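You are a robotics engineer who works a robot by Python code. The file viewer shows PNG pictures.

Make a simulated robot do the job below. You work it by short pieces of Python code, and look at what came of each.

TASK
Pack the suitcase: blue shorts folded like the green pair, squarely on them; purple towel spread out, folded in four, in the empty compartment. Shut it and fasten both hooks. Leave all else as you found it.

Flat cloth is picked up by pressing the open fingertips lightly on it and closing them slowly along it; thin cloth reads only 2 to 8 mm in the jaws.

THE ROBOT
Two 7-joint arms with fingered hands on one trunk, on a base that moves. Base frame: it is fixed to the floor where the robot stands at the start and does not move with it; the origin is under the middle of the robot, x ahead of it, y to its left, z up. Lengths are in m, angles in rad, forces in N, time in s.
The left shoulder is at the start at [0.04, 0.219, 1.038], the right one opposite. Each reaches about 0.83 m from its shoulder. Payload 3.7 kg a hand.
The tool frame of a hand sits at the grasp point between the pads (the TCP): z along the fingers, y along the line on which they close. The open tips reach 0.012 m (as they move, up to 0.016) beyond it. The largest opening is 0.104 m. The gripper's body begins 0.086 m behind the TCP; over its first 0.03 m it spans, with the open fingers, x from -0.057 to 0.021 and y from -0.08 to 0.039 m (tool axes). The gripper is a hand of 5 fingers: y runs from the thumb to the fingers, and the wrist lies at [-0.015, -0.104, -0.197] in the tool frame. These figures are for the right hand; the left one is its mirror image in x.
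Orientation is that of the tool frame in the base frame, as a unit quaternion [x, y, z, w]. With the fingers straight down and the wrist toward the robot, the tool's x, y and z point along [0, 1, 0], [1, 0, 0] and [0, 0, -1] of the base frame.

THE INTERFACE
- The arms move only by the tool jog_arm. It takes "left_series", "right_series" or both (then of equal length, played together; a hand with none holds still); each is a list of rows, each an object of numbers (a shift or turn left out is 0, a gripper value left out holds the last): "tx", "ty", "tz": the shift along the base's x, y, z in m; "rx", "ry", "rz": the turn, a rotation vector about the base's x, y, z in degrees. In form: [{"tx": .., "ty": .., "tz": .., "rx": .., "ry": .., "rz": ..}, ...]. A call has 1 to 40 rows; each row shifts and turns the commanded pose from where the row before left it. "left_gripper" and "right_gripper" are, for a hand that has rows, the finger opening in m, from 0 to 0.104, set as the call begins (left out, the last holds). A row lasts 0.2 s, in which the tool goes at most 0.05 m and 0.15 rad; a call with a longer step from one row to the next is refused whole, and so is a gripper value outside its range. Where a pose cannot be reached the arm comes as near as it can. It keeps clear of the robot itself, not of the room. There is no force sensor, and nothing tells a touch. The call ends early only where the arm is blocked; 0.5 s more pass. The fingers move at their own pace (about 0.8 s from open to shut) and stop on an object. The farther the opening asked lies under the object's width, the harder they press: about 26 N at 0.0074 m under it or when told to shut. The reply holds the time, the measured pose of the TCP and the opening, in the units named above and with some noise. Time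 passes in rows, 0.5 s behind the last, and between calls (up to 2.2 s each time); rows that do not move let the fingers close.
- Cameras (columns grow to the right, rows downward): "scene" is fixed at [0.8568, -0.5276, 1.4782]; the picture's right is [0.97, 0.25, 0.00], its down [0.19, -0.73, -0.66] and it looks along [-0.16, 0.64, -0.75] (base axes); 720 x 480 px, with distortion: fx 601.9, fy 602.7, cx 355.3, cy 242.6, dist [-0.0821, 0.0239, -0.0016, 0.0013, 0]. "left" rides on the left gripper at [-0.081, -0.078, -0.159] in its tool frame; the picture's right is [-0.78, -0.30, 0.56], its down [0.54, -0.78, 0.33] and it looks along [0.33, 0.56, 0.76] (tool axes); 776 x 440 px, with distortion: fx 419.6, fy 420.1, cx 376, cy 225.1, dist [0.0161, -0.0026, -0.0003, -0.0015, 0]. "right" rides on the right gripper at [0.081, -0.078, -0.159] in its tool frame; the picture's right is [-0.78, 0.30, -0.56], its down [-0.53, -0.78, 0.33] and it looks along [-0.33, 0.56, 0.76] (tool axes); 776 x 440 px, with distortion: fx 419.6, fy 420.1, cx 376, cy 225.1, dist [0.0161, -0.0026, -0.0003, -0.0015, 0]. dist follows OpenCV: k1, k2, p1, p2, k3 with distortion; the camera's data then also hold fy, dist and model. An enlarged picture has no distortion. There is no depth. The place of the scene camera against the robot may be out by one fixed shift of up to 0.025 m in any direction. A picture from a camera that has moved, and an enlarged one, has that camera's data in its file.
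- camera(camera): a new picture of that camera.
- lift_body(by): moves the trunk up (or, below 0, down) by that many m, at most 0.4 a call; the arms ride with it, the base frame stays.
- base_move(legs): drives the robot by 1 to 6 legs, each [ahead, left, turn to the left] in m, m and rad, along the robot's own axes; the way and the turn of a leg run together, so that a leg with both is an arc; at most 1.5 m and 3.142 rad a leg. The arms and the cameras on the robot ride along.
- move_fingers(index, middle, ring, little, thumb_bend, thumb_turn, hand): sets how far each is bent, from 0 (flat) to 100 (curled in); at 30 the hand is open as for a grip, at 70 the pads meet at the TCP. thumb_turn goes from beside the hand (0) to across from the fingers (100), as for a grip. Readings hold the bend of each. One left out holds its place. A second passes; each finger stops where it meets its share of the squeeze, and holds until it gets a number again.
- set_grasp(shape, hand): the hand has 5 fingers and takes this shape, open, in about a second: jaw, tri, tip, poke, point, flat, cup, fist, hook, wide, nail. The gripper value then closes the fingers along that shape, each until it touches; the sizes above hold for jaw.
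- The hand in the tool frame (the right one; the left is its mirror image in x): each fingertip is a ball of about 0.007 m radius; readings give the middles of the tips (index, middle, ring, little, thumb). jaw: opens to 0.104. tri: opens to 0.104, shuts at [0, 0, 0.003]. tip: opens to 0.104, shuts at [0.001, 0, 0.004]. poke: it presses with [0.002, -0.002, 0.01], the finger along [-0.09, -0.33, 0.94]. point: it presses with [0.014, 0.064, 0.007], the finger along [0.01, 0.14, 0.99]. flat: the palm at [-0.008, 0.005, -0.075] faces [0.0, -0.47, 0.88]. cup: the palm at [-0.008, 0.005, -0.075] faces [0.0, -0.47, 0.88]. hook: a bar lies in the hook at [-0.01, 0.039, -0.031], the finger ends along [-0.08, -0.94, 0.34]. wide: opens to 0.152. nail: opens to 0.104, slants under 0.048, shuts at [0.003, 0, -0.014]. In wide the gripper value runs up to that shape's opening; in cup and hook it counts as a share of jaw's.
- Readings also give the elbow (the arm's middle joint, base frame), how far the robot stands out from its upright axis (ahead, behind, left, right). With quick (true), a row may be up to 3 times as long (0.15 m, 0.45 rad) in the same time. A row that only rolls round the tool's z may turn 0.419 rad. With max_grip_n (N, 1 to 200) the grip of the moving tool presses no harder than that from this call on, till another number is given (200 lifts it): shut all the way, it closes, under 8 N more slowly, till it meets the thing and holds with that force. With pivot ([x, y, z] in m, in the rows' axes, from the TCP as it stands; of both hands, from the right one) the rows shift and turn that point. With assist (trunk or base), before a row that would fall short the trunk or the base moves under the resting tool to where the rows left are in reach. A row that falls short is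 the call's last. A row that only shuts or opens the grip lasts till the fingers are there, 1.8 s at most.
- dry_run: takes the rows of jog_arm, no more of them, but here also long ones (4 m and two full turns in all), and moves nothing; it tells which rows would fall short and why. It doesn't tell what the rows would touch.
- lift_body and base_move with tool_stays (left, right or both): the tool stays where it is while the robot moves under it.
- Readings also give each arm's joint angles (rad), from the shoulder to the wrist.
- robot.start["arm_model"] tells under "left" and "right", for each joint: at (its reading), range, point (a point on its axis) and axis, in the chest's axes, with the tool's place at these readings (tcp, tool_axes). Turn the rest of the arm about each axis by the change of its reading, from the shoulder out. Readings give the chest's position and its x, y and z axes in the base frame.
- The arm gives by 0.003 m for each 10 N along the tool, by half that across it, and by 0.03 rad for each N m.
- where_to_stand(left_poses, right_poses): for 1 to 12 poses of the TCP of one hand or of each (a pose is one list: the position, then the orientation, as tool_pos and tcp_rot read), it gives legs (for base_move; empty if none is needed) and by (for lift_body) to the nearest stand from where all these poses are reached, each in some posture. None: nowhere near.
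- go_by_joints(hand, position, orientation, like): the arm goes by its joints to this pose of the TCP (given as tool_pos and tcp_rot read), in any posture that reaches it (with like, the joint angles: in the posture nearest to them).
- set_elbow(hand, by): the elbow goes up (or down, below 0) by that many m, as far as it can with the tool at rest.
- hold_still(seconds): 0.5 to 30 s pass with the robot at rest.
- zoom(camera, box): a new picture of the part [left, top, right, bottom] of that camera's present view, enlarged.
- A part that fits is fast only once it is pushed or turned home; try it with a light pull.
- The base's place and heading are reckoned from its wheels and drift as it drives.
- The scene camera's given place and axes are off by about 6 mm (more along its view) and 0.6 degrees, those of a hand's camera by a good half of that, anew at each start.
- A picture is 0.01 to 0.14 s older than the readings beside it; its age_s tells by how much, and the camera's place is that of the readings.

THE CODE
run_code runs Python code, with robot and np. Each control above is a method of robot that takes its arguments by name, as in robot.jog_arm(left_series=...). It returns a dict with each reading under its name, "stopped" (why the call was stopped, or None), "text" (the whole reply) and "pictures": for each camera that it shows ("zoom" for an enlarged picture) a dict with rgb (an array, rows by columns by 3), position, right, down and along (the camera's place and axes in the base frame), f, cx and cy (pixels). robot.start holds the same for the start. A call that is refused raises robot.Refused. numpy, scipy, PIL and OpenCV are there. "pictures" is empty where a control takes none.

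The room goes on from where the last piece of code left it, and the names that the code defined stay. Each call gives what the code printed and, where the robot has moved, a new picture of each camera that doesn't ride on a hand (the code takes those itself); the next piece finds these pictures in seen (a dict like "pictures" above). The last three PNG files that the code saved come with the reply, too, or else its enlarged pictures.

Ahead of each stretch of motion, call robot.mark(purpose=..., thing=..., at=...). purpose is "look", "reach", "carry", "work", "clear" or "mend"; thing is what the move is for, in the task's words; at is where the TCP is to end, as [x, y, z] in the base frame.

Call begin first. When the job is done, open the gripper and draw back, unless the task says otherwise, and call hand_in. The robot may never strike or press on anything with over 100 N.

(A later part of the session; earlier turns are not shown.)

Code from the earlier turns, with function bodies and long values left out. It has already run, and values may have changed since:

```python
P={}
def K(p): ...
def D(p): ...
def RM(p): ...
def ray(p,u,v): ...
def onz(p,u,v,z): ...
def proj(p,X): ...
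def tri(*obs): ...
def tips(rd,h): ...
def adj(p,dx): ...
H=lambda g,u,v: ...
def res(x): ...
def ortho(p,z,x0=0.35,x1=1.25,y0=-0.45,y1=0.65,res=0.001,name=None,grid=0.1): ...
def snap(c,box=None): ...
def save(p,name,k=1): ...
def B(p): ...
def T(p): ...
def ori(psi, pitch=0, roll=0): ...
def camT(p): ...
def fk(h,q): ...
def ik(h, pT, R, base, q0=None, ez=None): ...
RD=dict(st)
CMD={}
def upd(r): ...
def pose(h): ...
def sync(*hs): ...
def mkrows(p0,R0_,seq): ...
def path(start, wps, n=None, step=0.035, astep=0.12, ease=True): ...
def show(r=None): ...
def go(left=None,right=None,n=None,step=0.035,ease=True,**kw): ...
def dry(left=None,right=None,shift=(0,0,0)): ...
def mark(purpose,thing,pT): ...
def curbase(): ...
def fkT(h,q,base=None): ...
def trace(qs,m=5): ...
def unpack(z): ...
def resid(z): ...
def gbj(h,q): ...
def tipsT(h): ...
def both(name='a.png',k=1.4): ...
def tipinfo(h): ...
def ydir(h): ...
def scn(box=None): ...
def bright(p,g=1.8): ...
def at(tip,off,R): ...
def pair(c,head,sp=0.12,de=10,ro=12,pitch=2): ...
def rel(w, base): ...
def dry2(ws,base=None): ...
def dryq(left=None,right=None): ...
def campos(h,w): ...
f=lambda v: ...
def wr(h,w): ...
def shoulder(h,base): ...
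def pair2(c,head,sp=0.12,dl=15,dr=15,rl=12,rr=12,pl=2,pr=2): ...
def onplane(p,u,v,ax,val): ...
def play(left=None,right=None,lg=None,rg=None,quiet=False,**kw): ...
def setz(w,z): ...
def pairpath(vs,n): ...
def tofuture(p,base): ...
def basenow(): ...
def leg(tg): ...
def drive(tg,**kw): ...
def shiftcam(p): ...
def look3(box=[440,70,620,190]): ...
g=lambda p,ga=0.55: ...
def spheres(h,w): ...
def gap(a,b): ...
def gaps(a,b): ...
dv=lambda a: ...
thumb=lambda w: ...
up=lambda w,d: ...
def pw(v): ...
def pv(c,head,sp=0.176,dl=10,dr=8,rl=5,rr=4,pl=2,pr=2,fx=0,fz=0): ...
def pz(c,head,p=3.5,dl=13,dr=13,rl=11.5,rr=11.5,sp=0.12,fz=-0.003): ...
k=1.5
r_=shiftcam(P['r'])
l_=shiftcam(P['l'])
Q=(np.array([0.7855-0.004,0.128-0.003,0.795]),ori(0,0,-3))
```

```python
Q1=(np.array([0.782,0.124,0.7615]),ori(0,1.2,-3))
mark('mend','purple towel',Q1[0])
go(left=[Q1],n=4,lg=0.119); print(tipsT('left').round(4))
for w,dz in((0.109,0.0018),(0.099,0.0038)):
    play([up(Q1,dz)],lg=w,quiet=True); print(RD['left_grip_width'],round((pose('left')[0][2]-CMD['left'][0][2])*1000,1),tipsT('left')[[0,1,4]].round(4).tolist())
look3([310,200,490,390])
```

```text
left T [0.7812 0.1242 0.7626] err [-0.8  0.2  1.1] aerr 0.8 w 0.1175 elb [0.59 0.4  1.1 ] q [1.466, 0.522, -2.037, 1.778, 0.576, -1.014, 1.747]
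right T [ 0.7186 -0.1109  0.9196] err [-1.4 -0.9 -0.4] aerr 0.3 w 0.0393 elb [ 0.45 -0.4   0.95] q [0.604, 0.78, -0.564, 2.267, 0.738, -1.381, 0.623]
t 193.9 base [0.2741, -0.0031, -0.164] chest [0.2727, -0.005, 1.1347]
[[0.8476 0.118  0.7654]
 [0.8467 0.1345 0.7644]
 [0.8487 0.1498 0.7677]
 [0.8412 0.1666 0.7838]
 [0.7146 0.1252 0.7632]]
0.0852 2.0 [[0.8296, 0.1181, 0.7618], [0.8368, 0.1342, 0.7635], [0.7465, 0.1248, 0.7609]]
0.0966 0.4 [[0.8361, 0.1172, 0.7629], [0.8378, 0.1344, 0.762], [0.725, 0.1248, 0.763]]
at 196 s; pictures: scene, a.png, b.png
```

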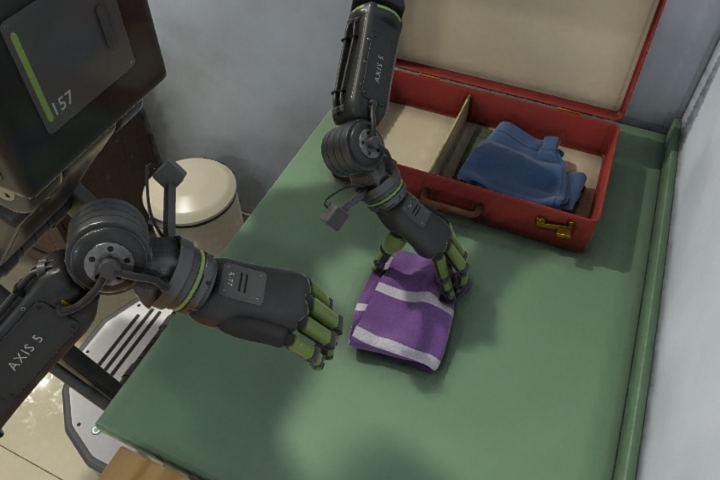

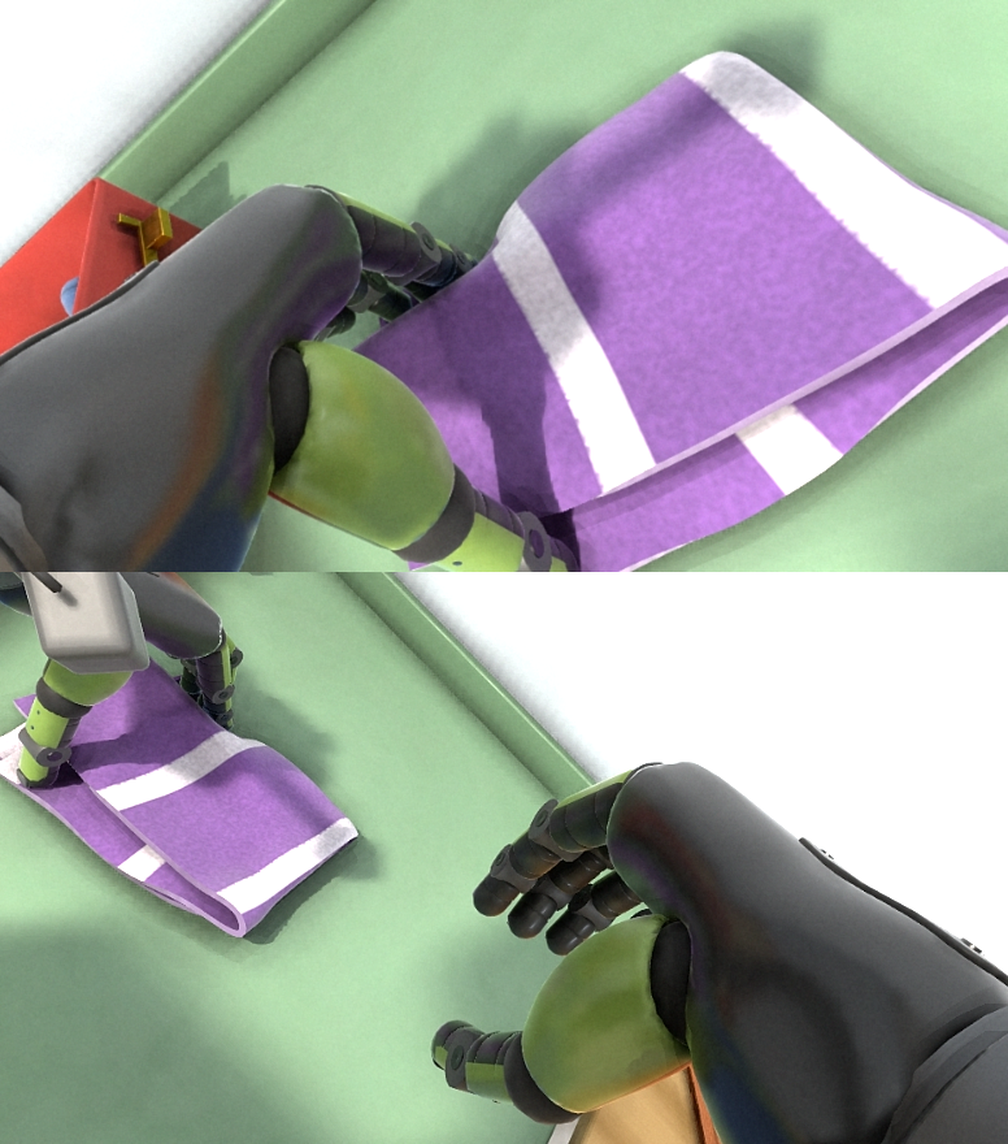

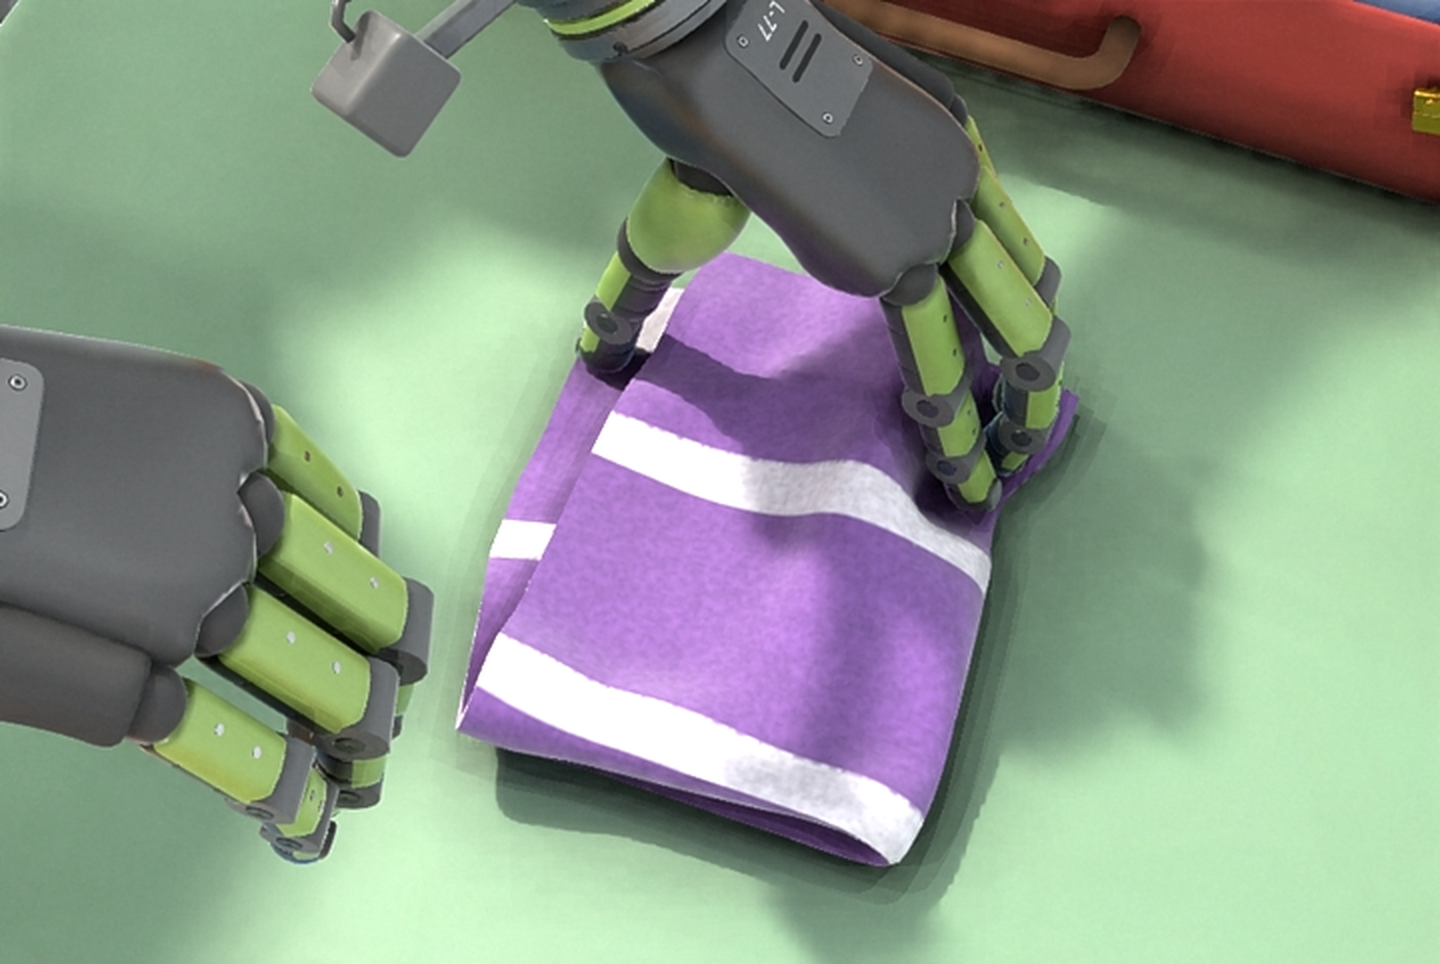

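```python
th=tipsT('left')[4].copy(); off=np.array(RD['left_fingertips'][4])
Qa=at(th+[0.003,0,-0.0005],off,ori(0,13,-3)); 
Qb=(np.array([0.792,0.095,0.82]),ori(0,5,-2))
mark('reach','purple towel',Qb[0])
go(left=[Qa,up(Qa,0.02),Qb],n=7)
look3([310,200,490,390])
save(ortho(P['l'],0.76,0.66,0.90,-0.04,0.22,0.0004,grid=0.02),'c.png',1.3)
```

```text
left T [0.7928 0.096  0.8199] err [ 0.8  1.  -0.1] aerr 0.8 w 0.0971 elb [0.6  0.38 1.12] q [1.557, 0.468, -1.977, 1.827, 0.635, -1.131, 1.738]
right T [ 0.7191 -0.1109  0.9196] err [-0.9 -0.9 -0.4] aerr 0.3 w 0.0393 elb [ 0.45 -0.4   0.95] q [0.606, 0.78, -0.562, 2.267, 0.74, -1.382, 0.625]
t 198.2 base [0.2741, -0.003, -0.164] chest [0.273, -0.005, 1.1341]
at 198 s; pictures: scene, a.png, b.png, c.png
```

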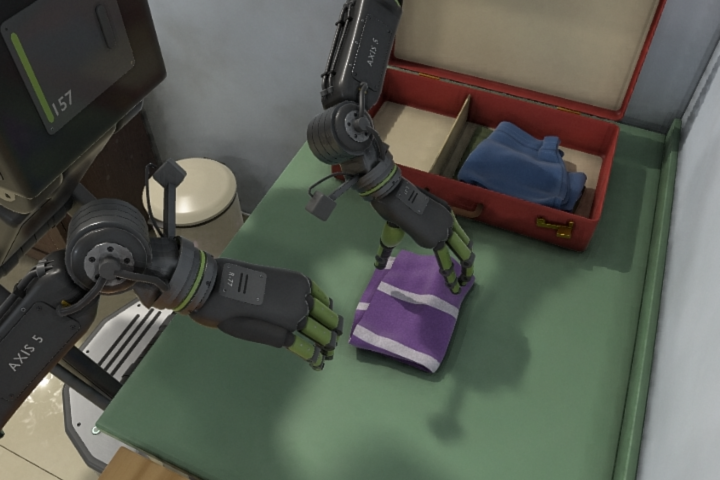

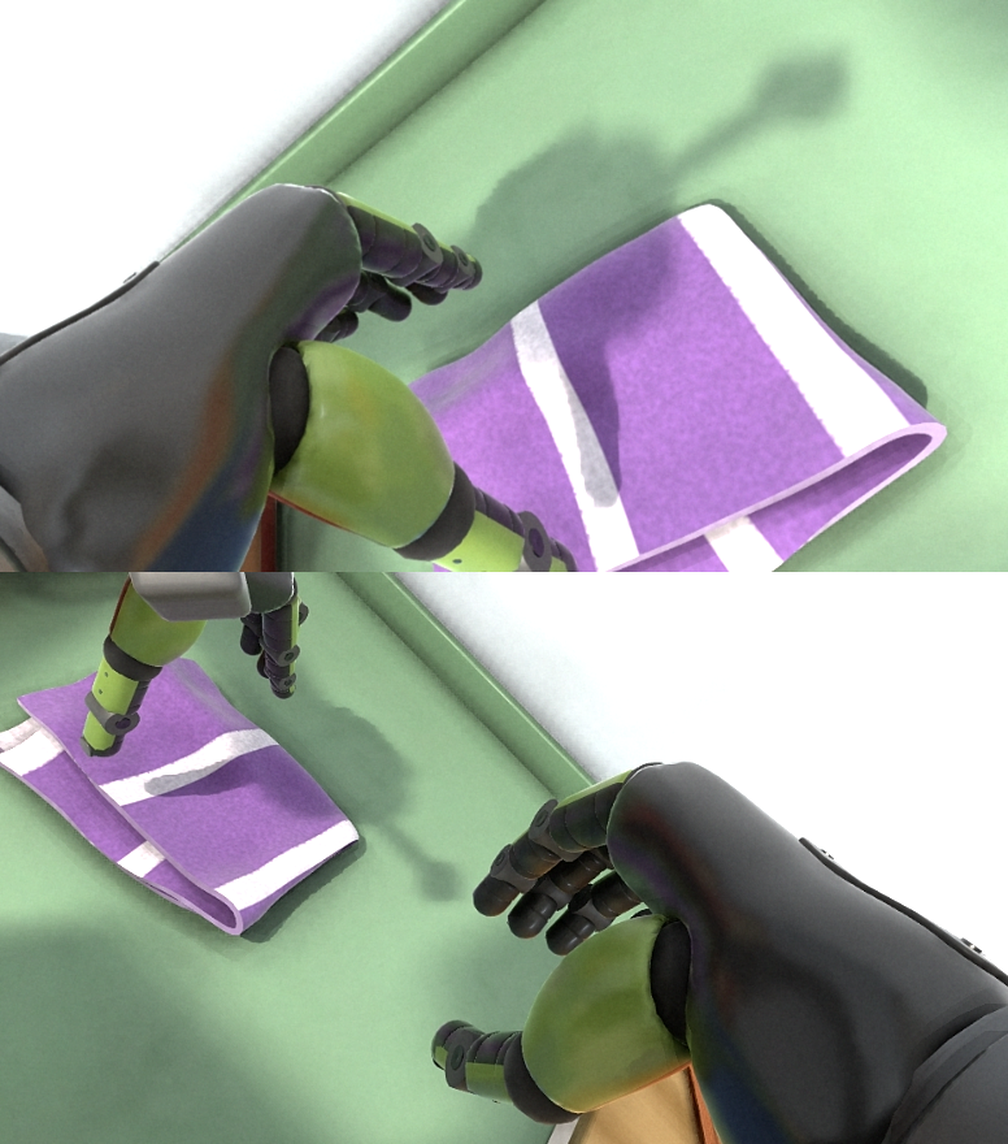

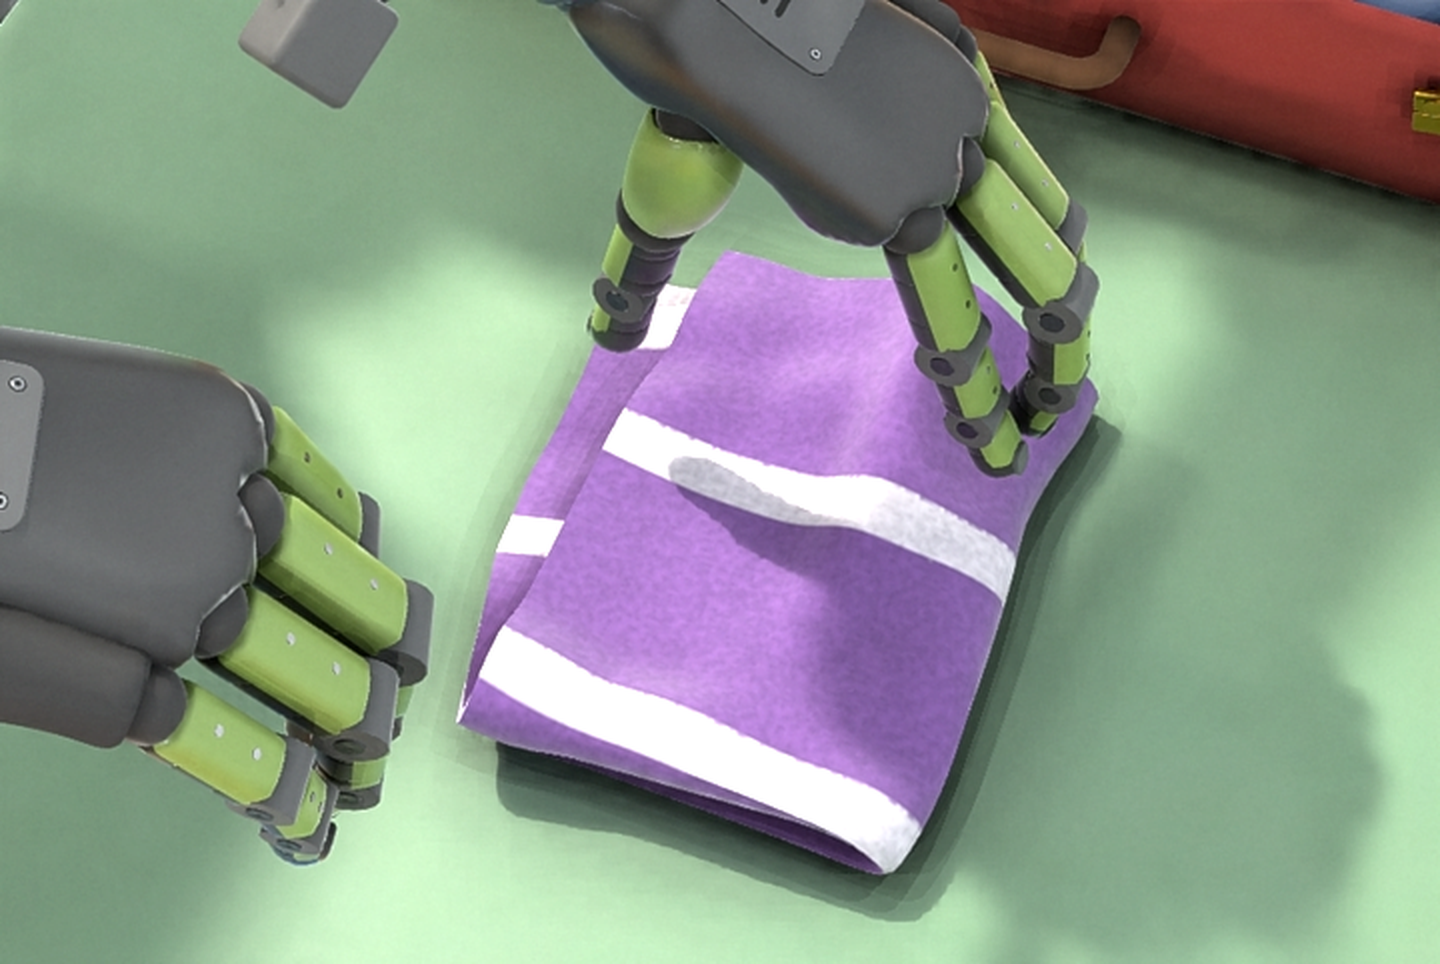

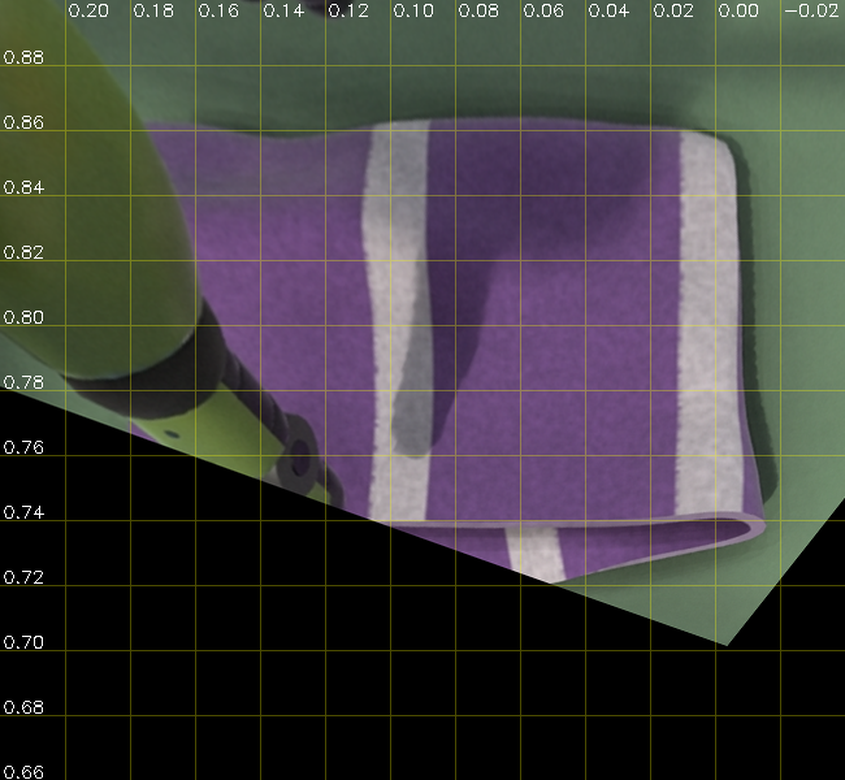

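```python
Rg=ori(0,1.0,-3)
Gp=(np.array([0.7985,0.078,0.773]),Rg)
Pl=(np.array([0.661,0.421,0.778]),ori(0,0,0))
way=[Gp,up(Gp,0.06),(np.array([0.76,0.2,0.895]),ori(0,0,-2)),(np.array([0.69,0.37,0.895]),ori(0,0,0)),up(Pl,0.07),Pl]
r=dryq(path(CMD['left'],way,30))
q=np.array(RD['left_joint angles'])
for w in way[2:]:
    q,e,pts=ik('left',w[0],w[1],curbase(),q); print(q.round(2),e,pts[3].round(2),pts[5].round(2))
mark('reach','purple towel',Gp[0])
go(left=[up(Gp,0.022),Gp],n=6,lg=0.076); print(tipsT('left').round(4))
look3([310,200,490,390])
```

```text
['every row is in reach']
[ 1.76  0.83 -1.96  2.06  0.91 -1.1   1.47] 0.0 [0.54 0.48 1.17] [0.66 0.22 1.09]
[ 1.8   1.47 -1.98  2.22  0.96 -0.99  0.96] 0.0 [0.36 0.57 1.14] [0.59 0.39 1.09]
[ 1.72  1.64 -2.06  2.18  0.89 -0.81  0.83] 0.0 [0.31 0.57 1.12] [0.56 0.44 1.05]
[ 1.57  1.52 -2.16  2.08  0.59 -0.63  1.11] 0.0 [0.34 0.57 1.12] [0.56 0.44 0.98]
left T [0.7993 0.0791 0.7733] err [0.8 1.1 0.3] aerr 0.8 w 0.0738 elb [0.61 0.36 1.1 ] q [1.468, 0.384, -1.997, 1.662, 0.654, -1.038, 1.723]
right T [ 0.719  -0.1109  0.9195] err [-1.  -0.9 -0.5] aerr 0.3 w 0.0393 elb [ 0.45 -0.4   0.96] q [0.597, 0.78, -0.565, 2.265, 0.731, -1.374, 0.623]
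t 199.9 base [0.2741, -0.003, -0.164] chest [0.273, -0.0052, 1.137]
[[0.8444 0.073  0.7711]
 [0.8443 0.0896 0.77  ]
 [0.8463 0.107  0.7733]
 [0.8462 0.1215 0.7869]
 [0.755  0.0799 0.7694]]
at 200 s; pictures: scene, a.png, b.png
```

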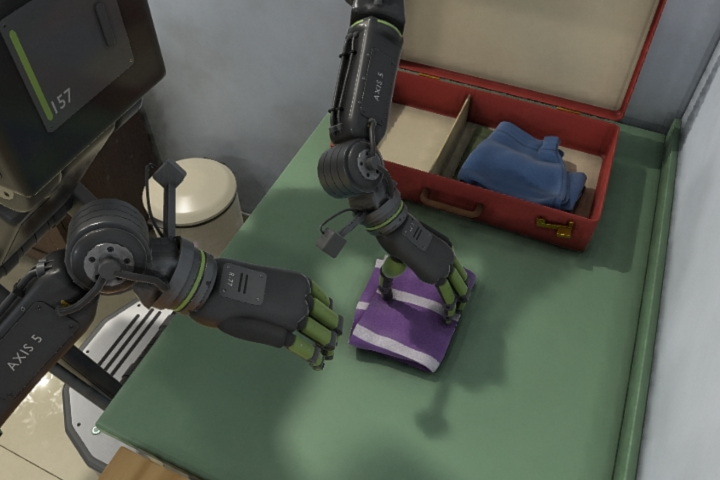

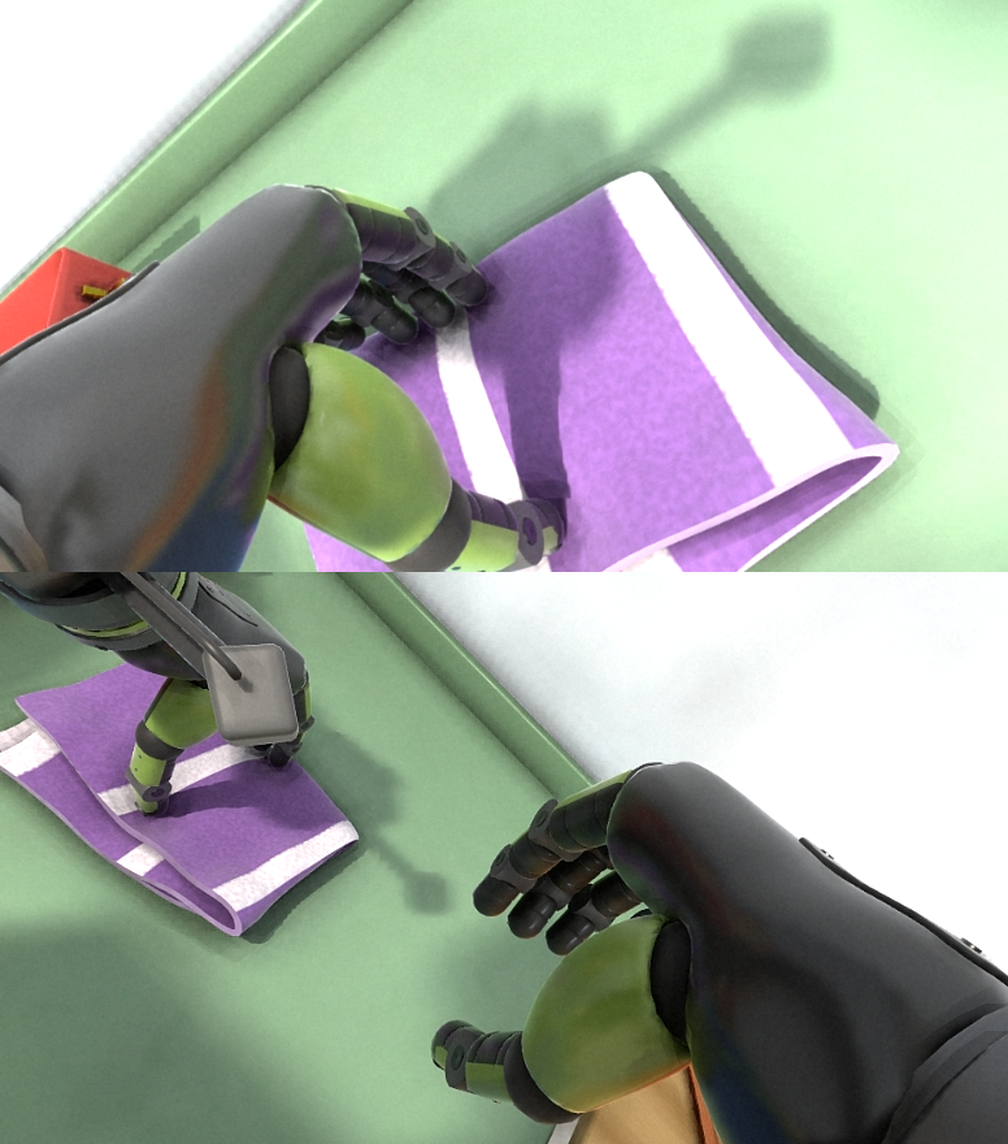

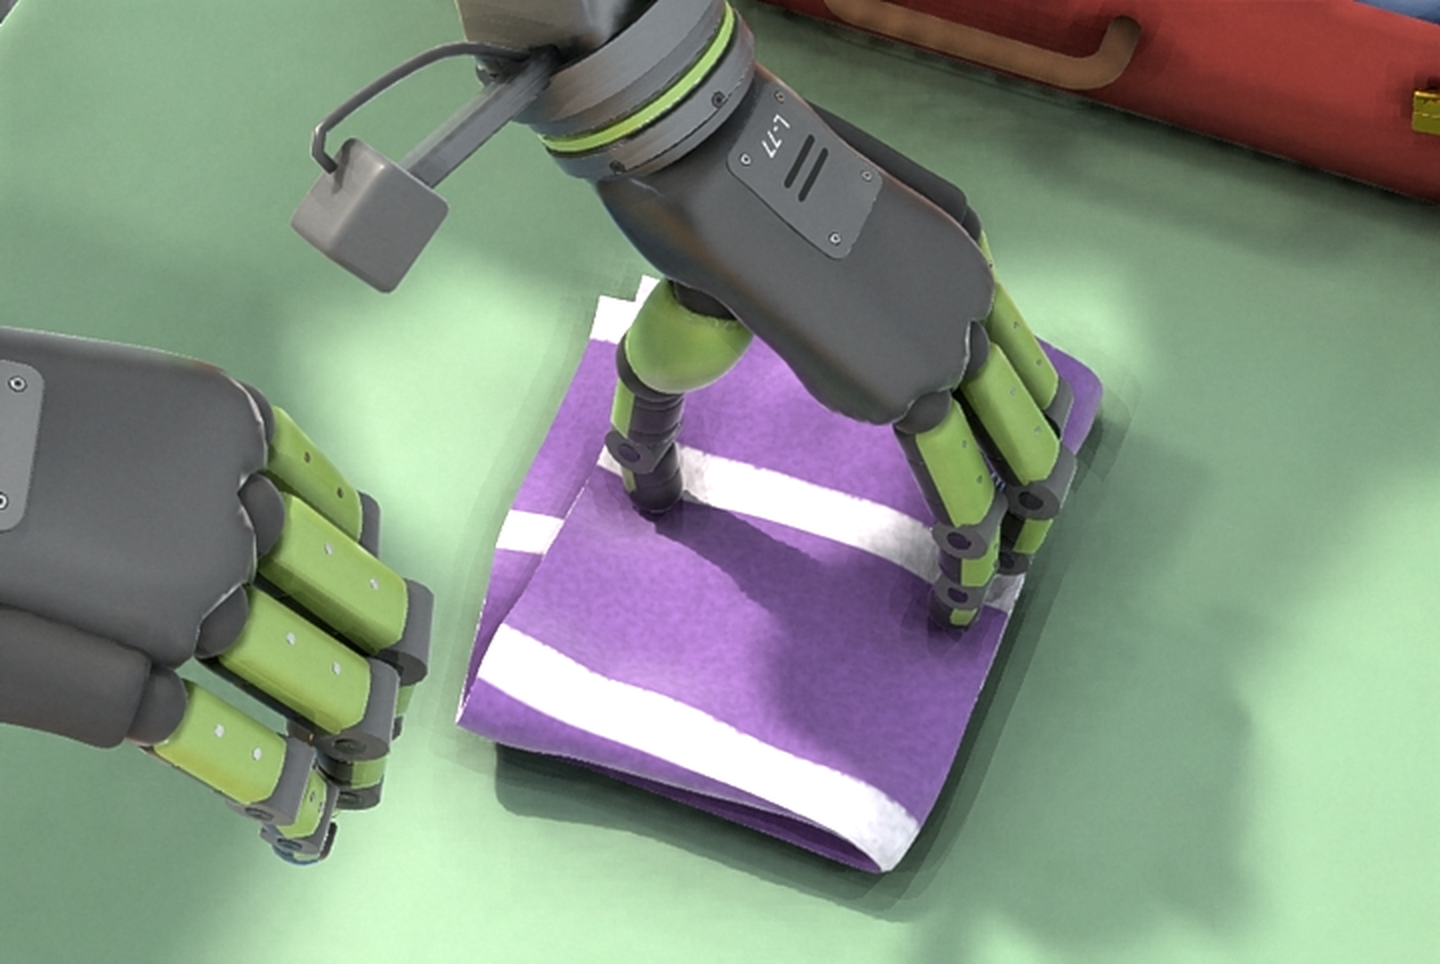

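```python
def rep(h='left'): print('w',round(RD[h+'_grip_width'],4),'pre',round((pose(h)[0][2]-CMD[h][0][2])*1000,1),tipsT(h)[[0,1,2,4]].round(4).tolist())
mark('reach','purple towel',up(Gp,-0.005)[0])
play([up(Gp,-0.002),up(Gp,-0.004)],lg=0.076,quiet=True); rep()
pre=pose('left')[0][2]-CMD['left'][0][2]
if pre<0.0012:
    play([up(CMD['left'],-0.002)],lg=0.076,quiet=True); rep()
```

```text
w 0.0758 pre 2.6 [[0.8448, 0.0726, 0.7693], [0.8442, 0.0888, 0.7685], [0.8468, 0.1065, 0.7714], [0.754, 0.0792, 0.7676]]
at 201 s; pictures: scene
```

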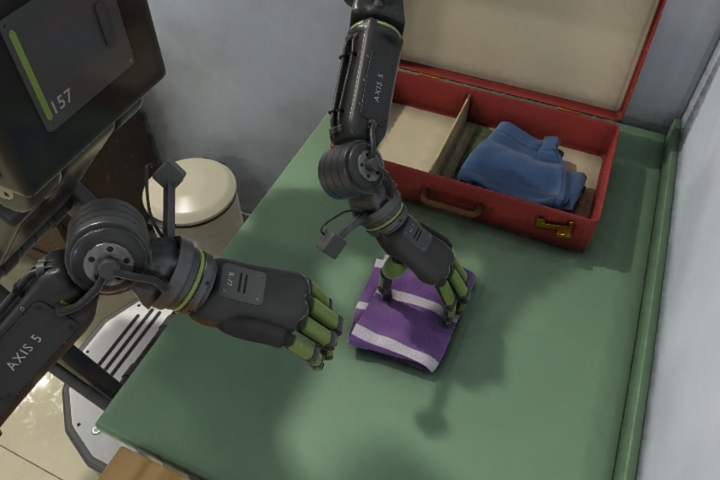

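```python
mark('work','purple towel',Gp[0])
for w,dz in((0.064,-0.0028),(0.052,-0.0022),(0.040,-0.0022),(0.029,-0.0024)):
    play([up(Gp,dz)],lg=w,quiet=True); rep()
look3([330,220,490,390])
```

```text
w 0.0655 pre 0.9 [[0.8383, 0.0717, 0.7681], [0.8388, 0.0889, 0.7684], [0.8382, 0.1044, 0.7707], [0.7574, 0.0786, 0.7678]]
w 0.0343 pre 0.8 [[0.8224, 0.0715, 0.7689], [0.8225, 0.0885, 0.769], [0.8214, 0.106, 0.7695], [0.7811, 0.0774, 0.7701]]
w 0.0408 pre 1.1 [[0.8268, 0.0717, 0.7688], [0.8264, 0.0892, 0.7672], [0.8277, 0.1064, 0.7709], [0.7708, 0.0779, 0.7684]]
w 0.0279 pre 0.8 [[0.817, 0.0716, 0.769], [0.8187, 0.0885, 0.7685], [0.8183, 0.1063, 0.7706], [0.7808, 0.0773, 0.7687]]
at 204 s; pictures: scene, a.png, b.png
```

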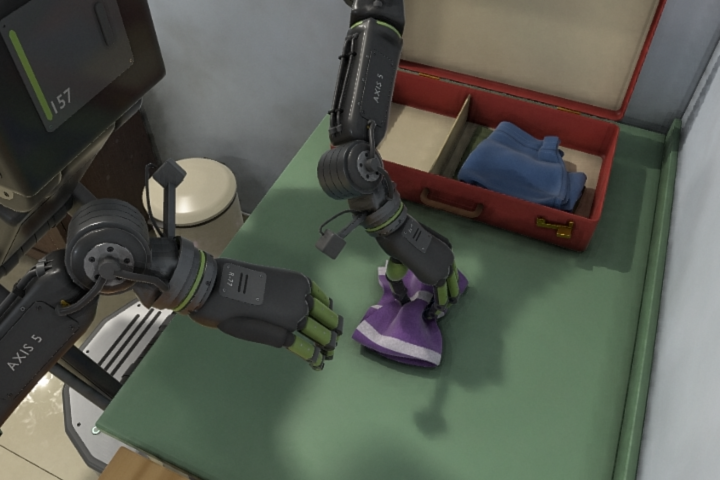

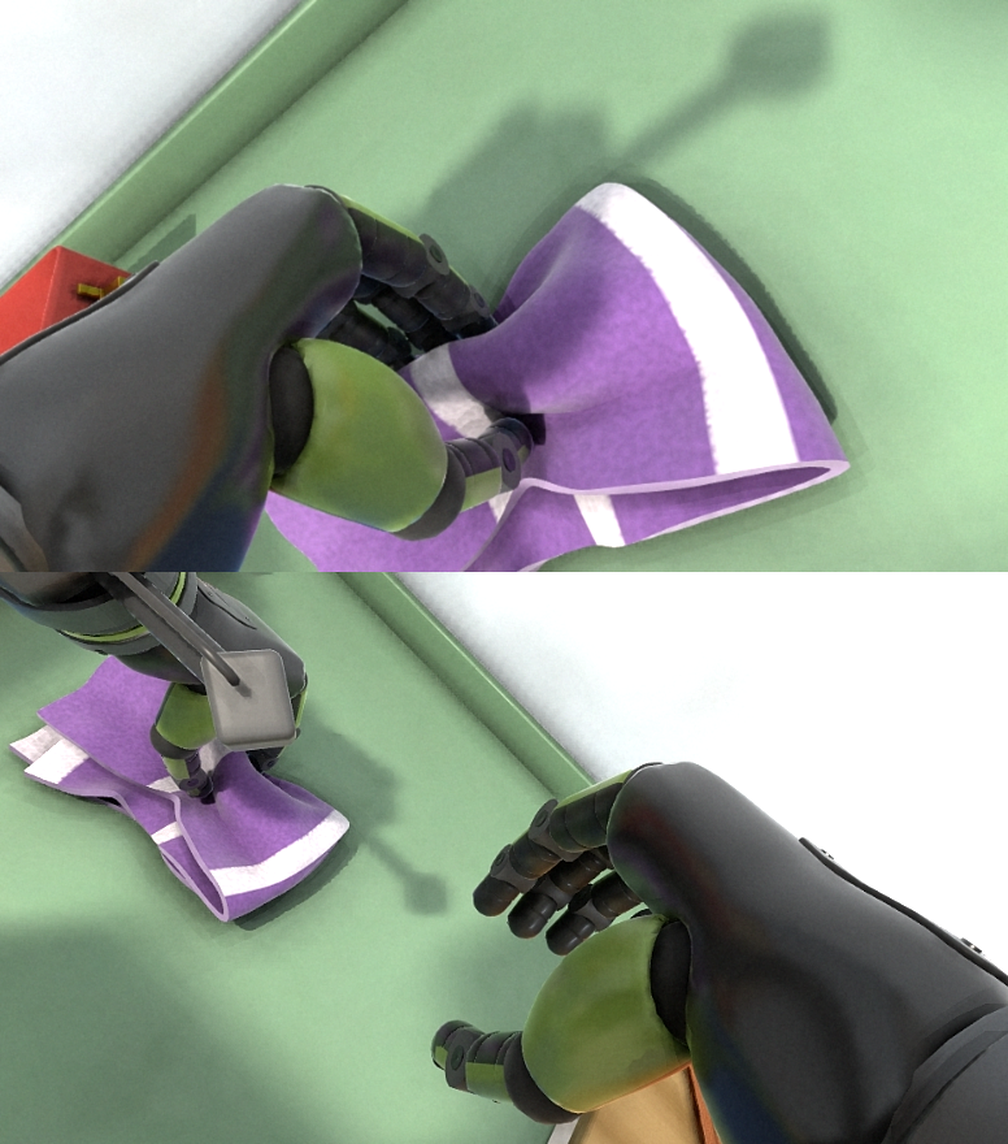

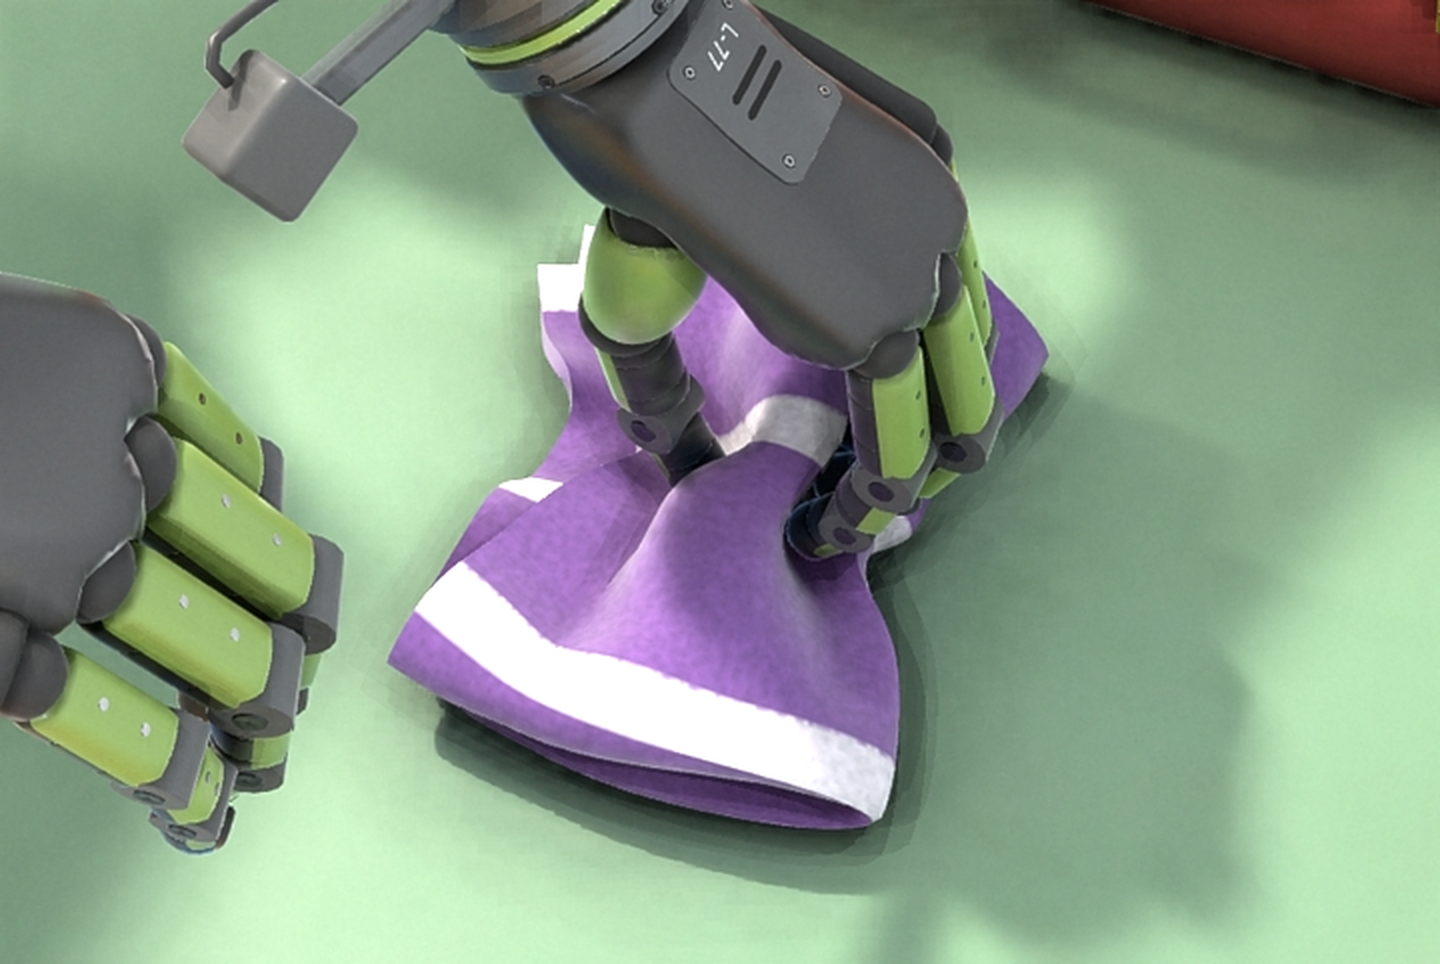

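```python
play([up(Gp,-0.0026)],lg=0.018,quiet=True); rep()
play([up(Gp,-0.0026)],lg=0.0,quiet=True,max_grip_n=12); rep()
mark('carry','purple towel',Pl[0])
go(left=[up(Gp,0.045)],n=4,lg=0); rep()
look3([330,200,490,370])
```

```text
w 0.0204 pre 1.3 [[0.8149, 0.072, 0.7694], [0.8148, 0.0884, 0.7693], [0.8116, 0.1063, 0.7696], [0.7833, 0.0764, 0.7699]]
w 0.019 pre 1.5 [[0.8154, 0.0717, 0.7681], [0.815, 0.0883, 0.7695], [0.8118, 0.1062, 0.7698], [0.7836, 0.0764, 0.7701]]
left T [0.7989 0.0782 0.8174] err [ 0.4  0.2 -0.6] aerr 0.7 w 0.018 elb [0.61 0.36 1.13] q [1.567, 0.412, -1.967, 1.737, 0.759, -1.082, 1.682]
right T [ 0.7191 -0.1109  0.9196] err [-0.9 -0.9 -0.4] aerr 0.3 w 0.0393 elb [ 0.45 -0.4   0.95] q [0.606, 0.78, -0.564, 2.267, 0.74, -1.382, 0.625]
t 207.8 base [0.2741, -0.003, -0.164] chest [0.2732, -0.0052, 1.1341]
w 0.018 pre -0.6 [[0.8135, 0.0721, 0.8141], [0.8142, 0.0895, 0.8132], [0.8118, 0.1052, 0.8152], [0.7835, 0.0765, 0.8157]]
at 208 s; pictures: scene, a.png, b.png
```

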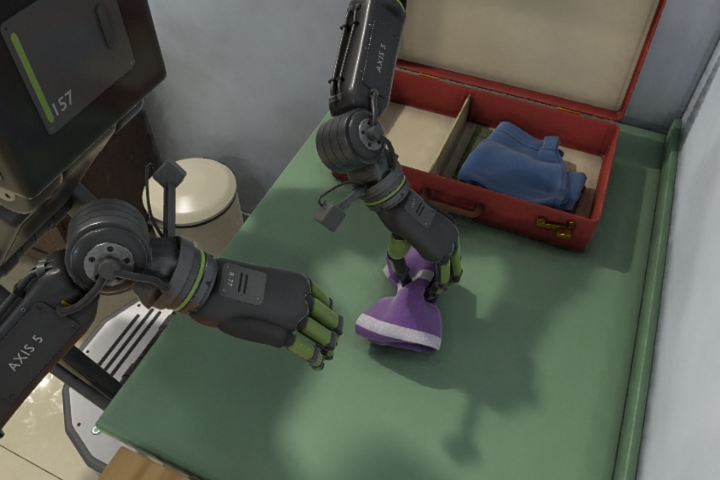

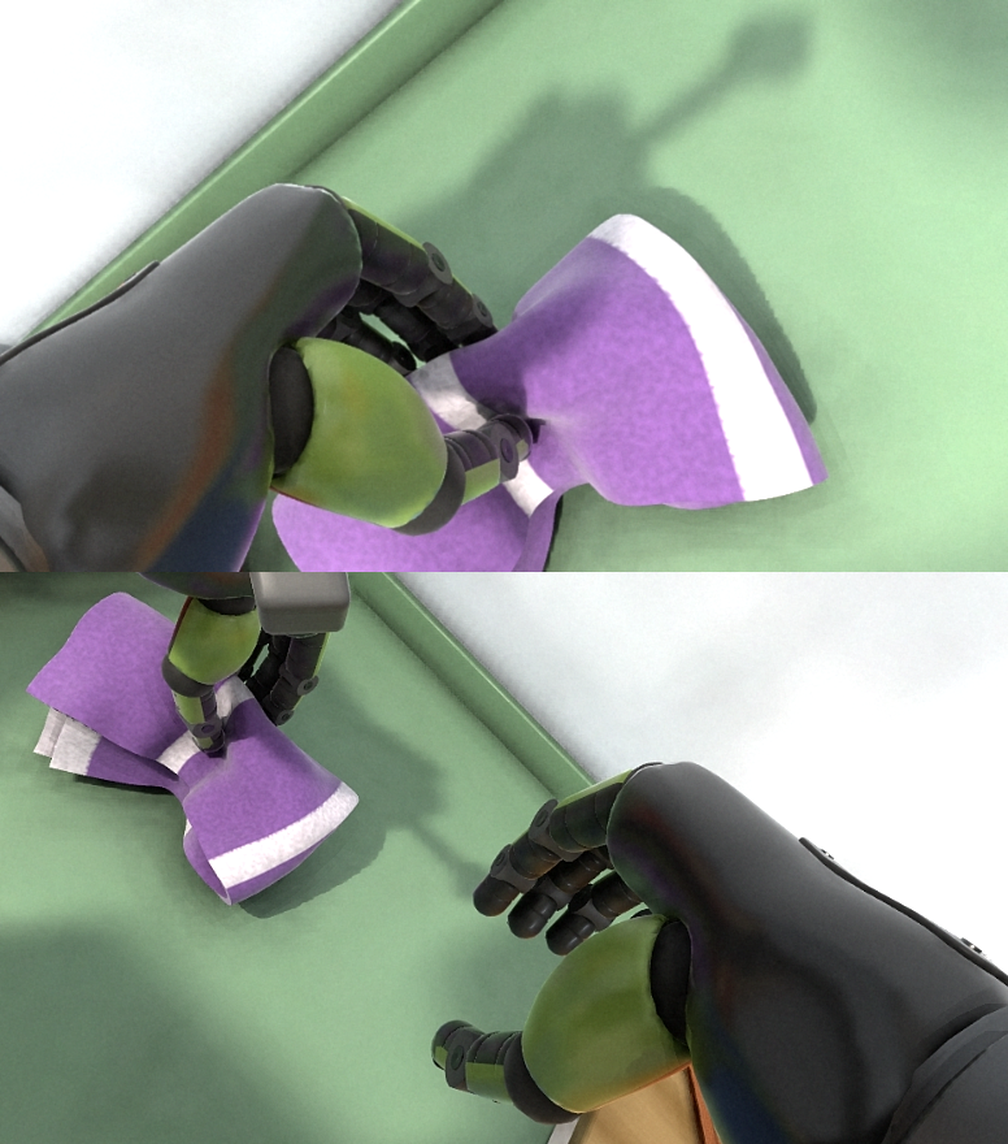

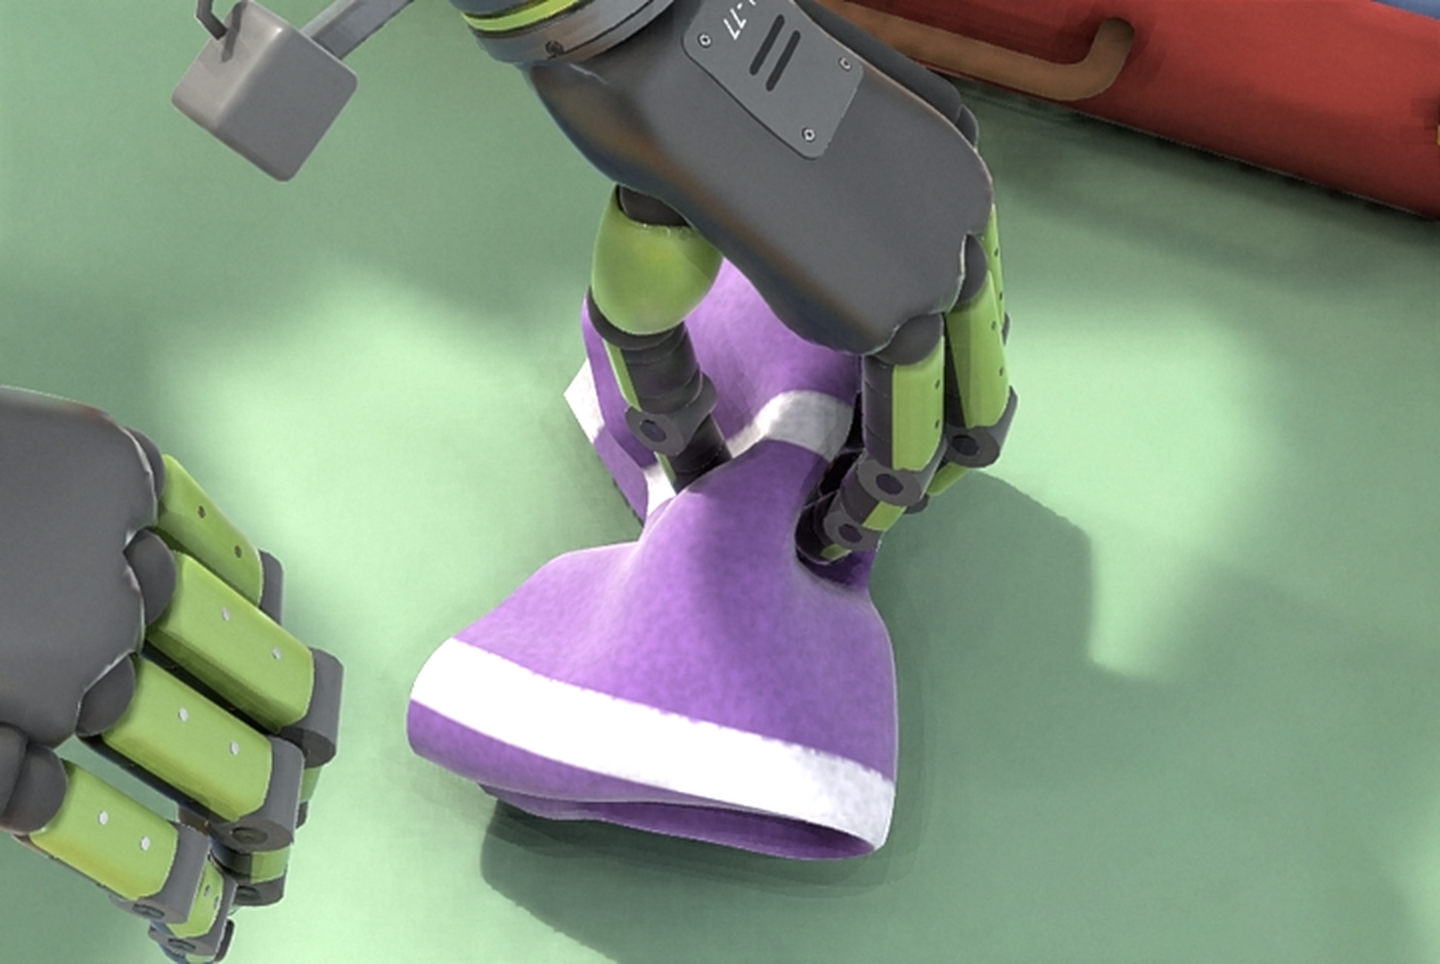

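```python
go(left=[(np.array([0.792,0.095,0.875]),ori(0,1,-2)),(np.array([0.765,0.17,0.905]),ori(0,0,-1))],n=6,lg=0); rep()
P['s']=scn([320,110,520,290]); P['r']=camT(snap('right')); P['l']=camT(snap('left'))
save(np.vstack([bright(P['l'],1.8),bright(P['r'],2.0)]),'a.png',1.3); save(bright(P['s'],1.6),'b.png',2)
```

```text
left T [0.765  0.171  0.9044] err [-0.   1.  -0.6] aerr 0.9 w 0.0179 elb [0.55 0.46 1.18] q [1.782, 0.738, -1.948, 2.037, 0.925, -1.147, 1.511]
right T [ 0.7191 -0.1103  0.9196] err [-0.9 -0.3 -0.4] aerr 0.3 w 0.0393 elb [ 0.45 -0.4   0.95] q [0.602, 0.78, -0.565, 2.265, 0.737, -1.377, 0.623]
t 209.5 base [0.2741, -0.003, -0.164] chest [0.2728, -0.0042, 1.1355]
w 0.0179 pre -0.6 [[0.7795, 0.1649, 0.9008], [0.7802, 0.1823, 0.9004], [0.7779, 0.198, 0.9029], [0.7496, 0.1693, 0.9028]]
at 210 s; pictures: scene, a.png, b.png
```

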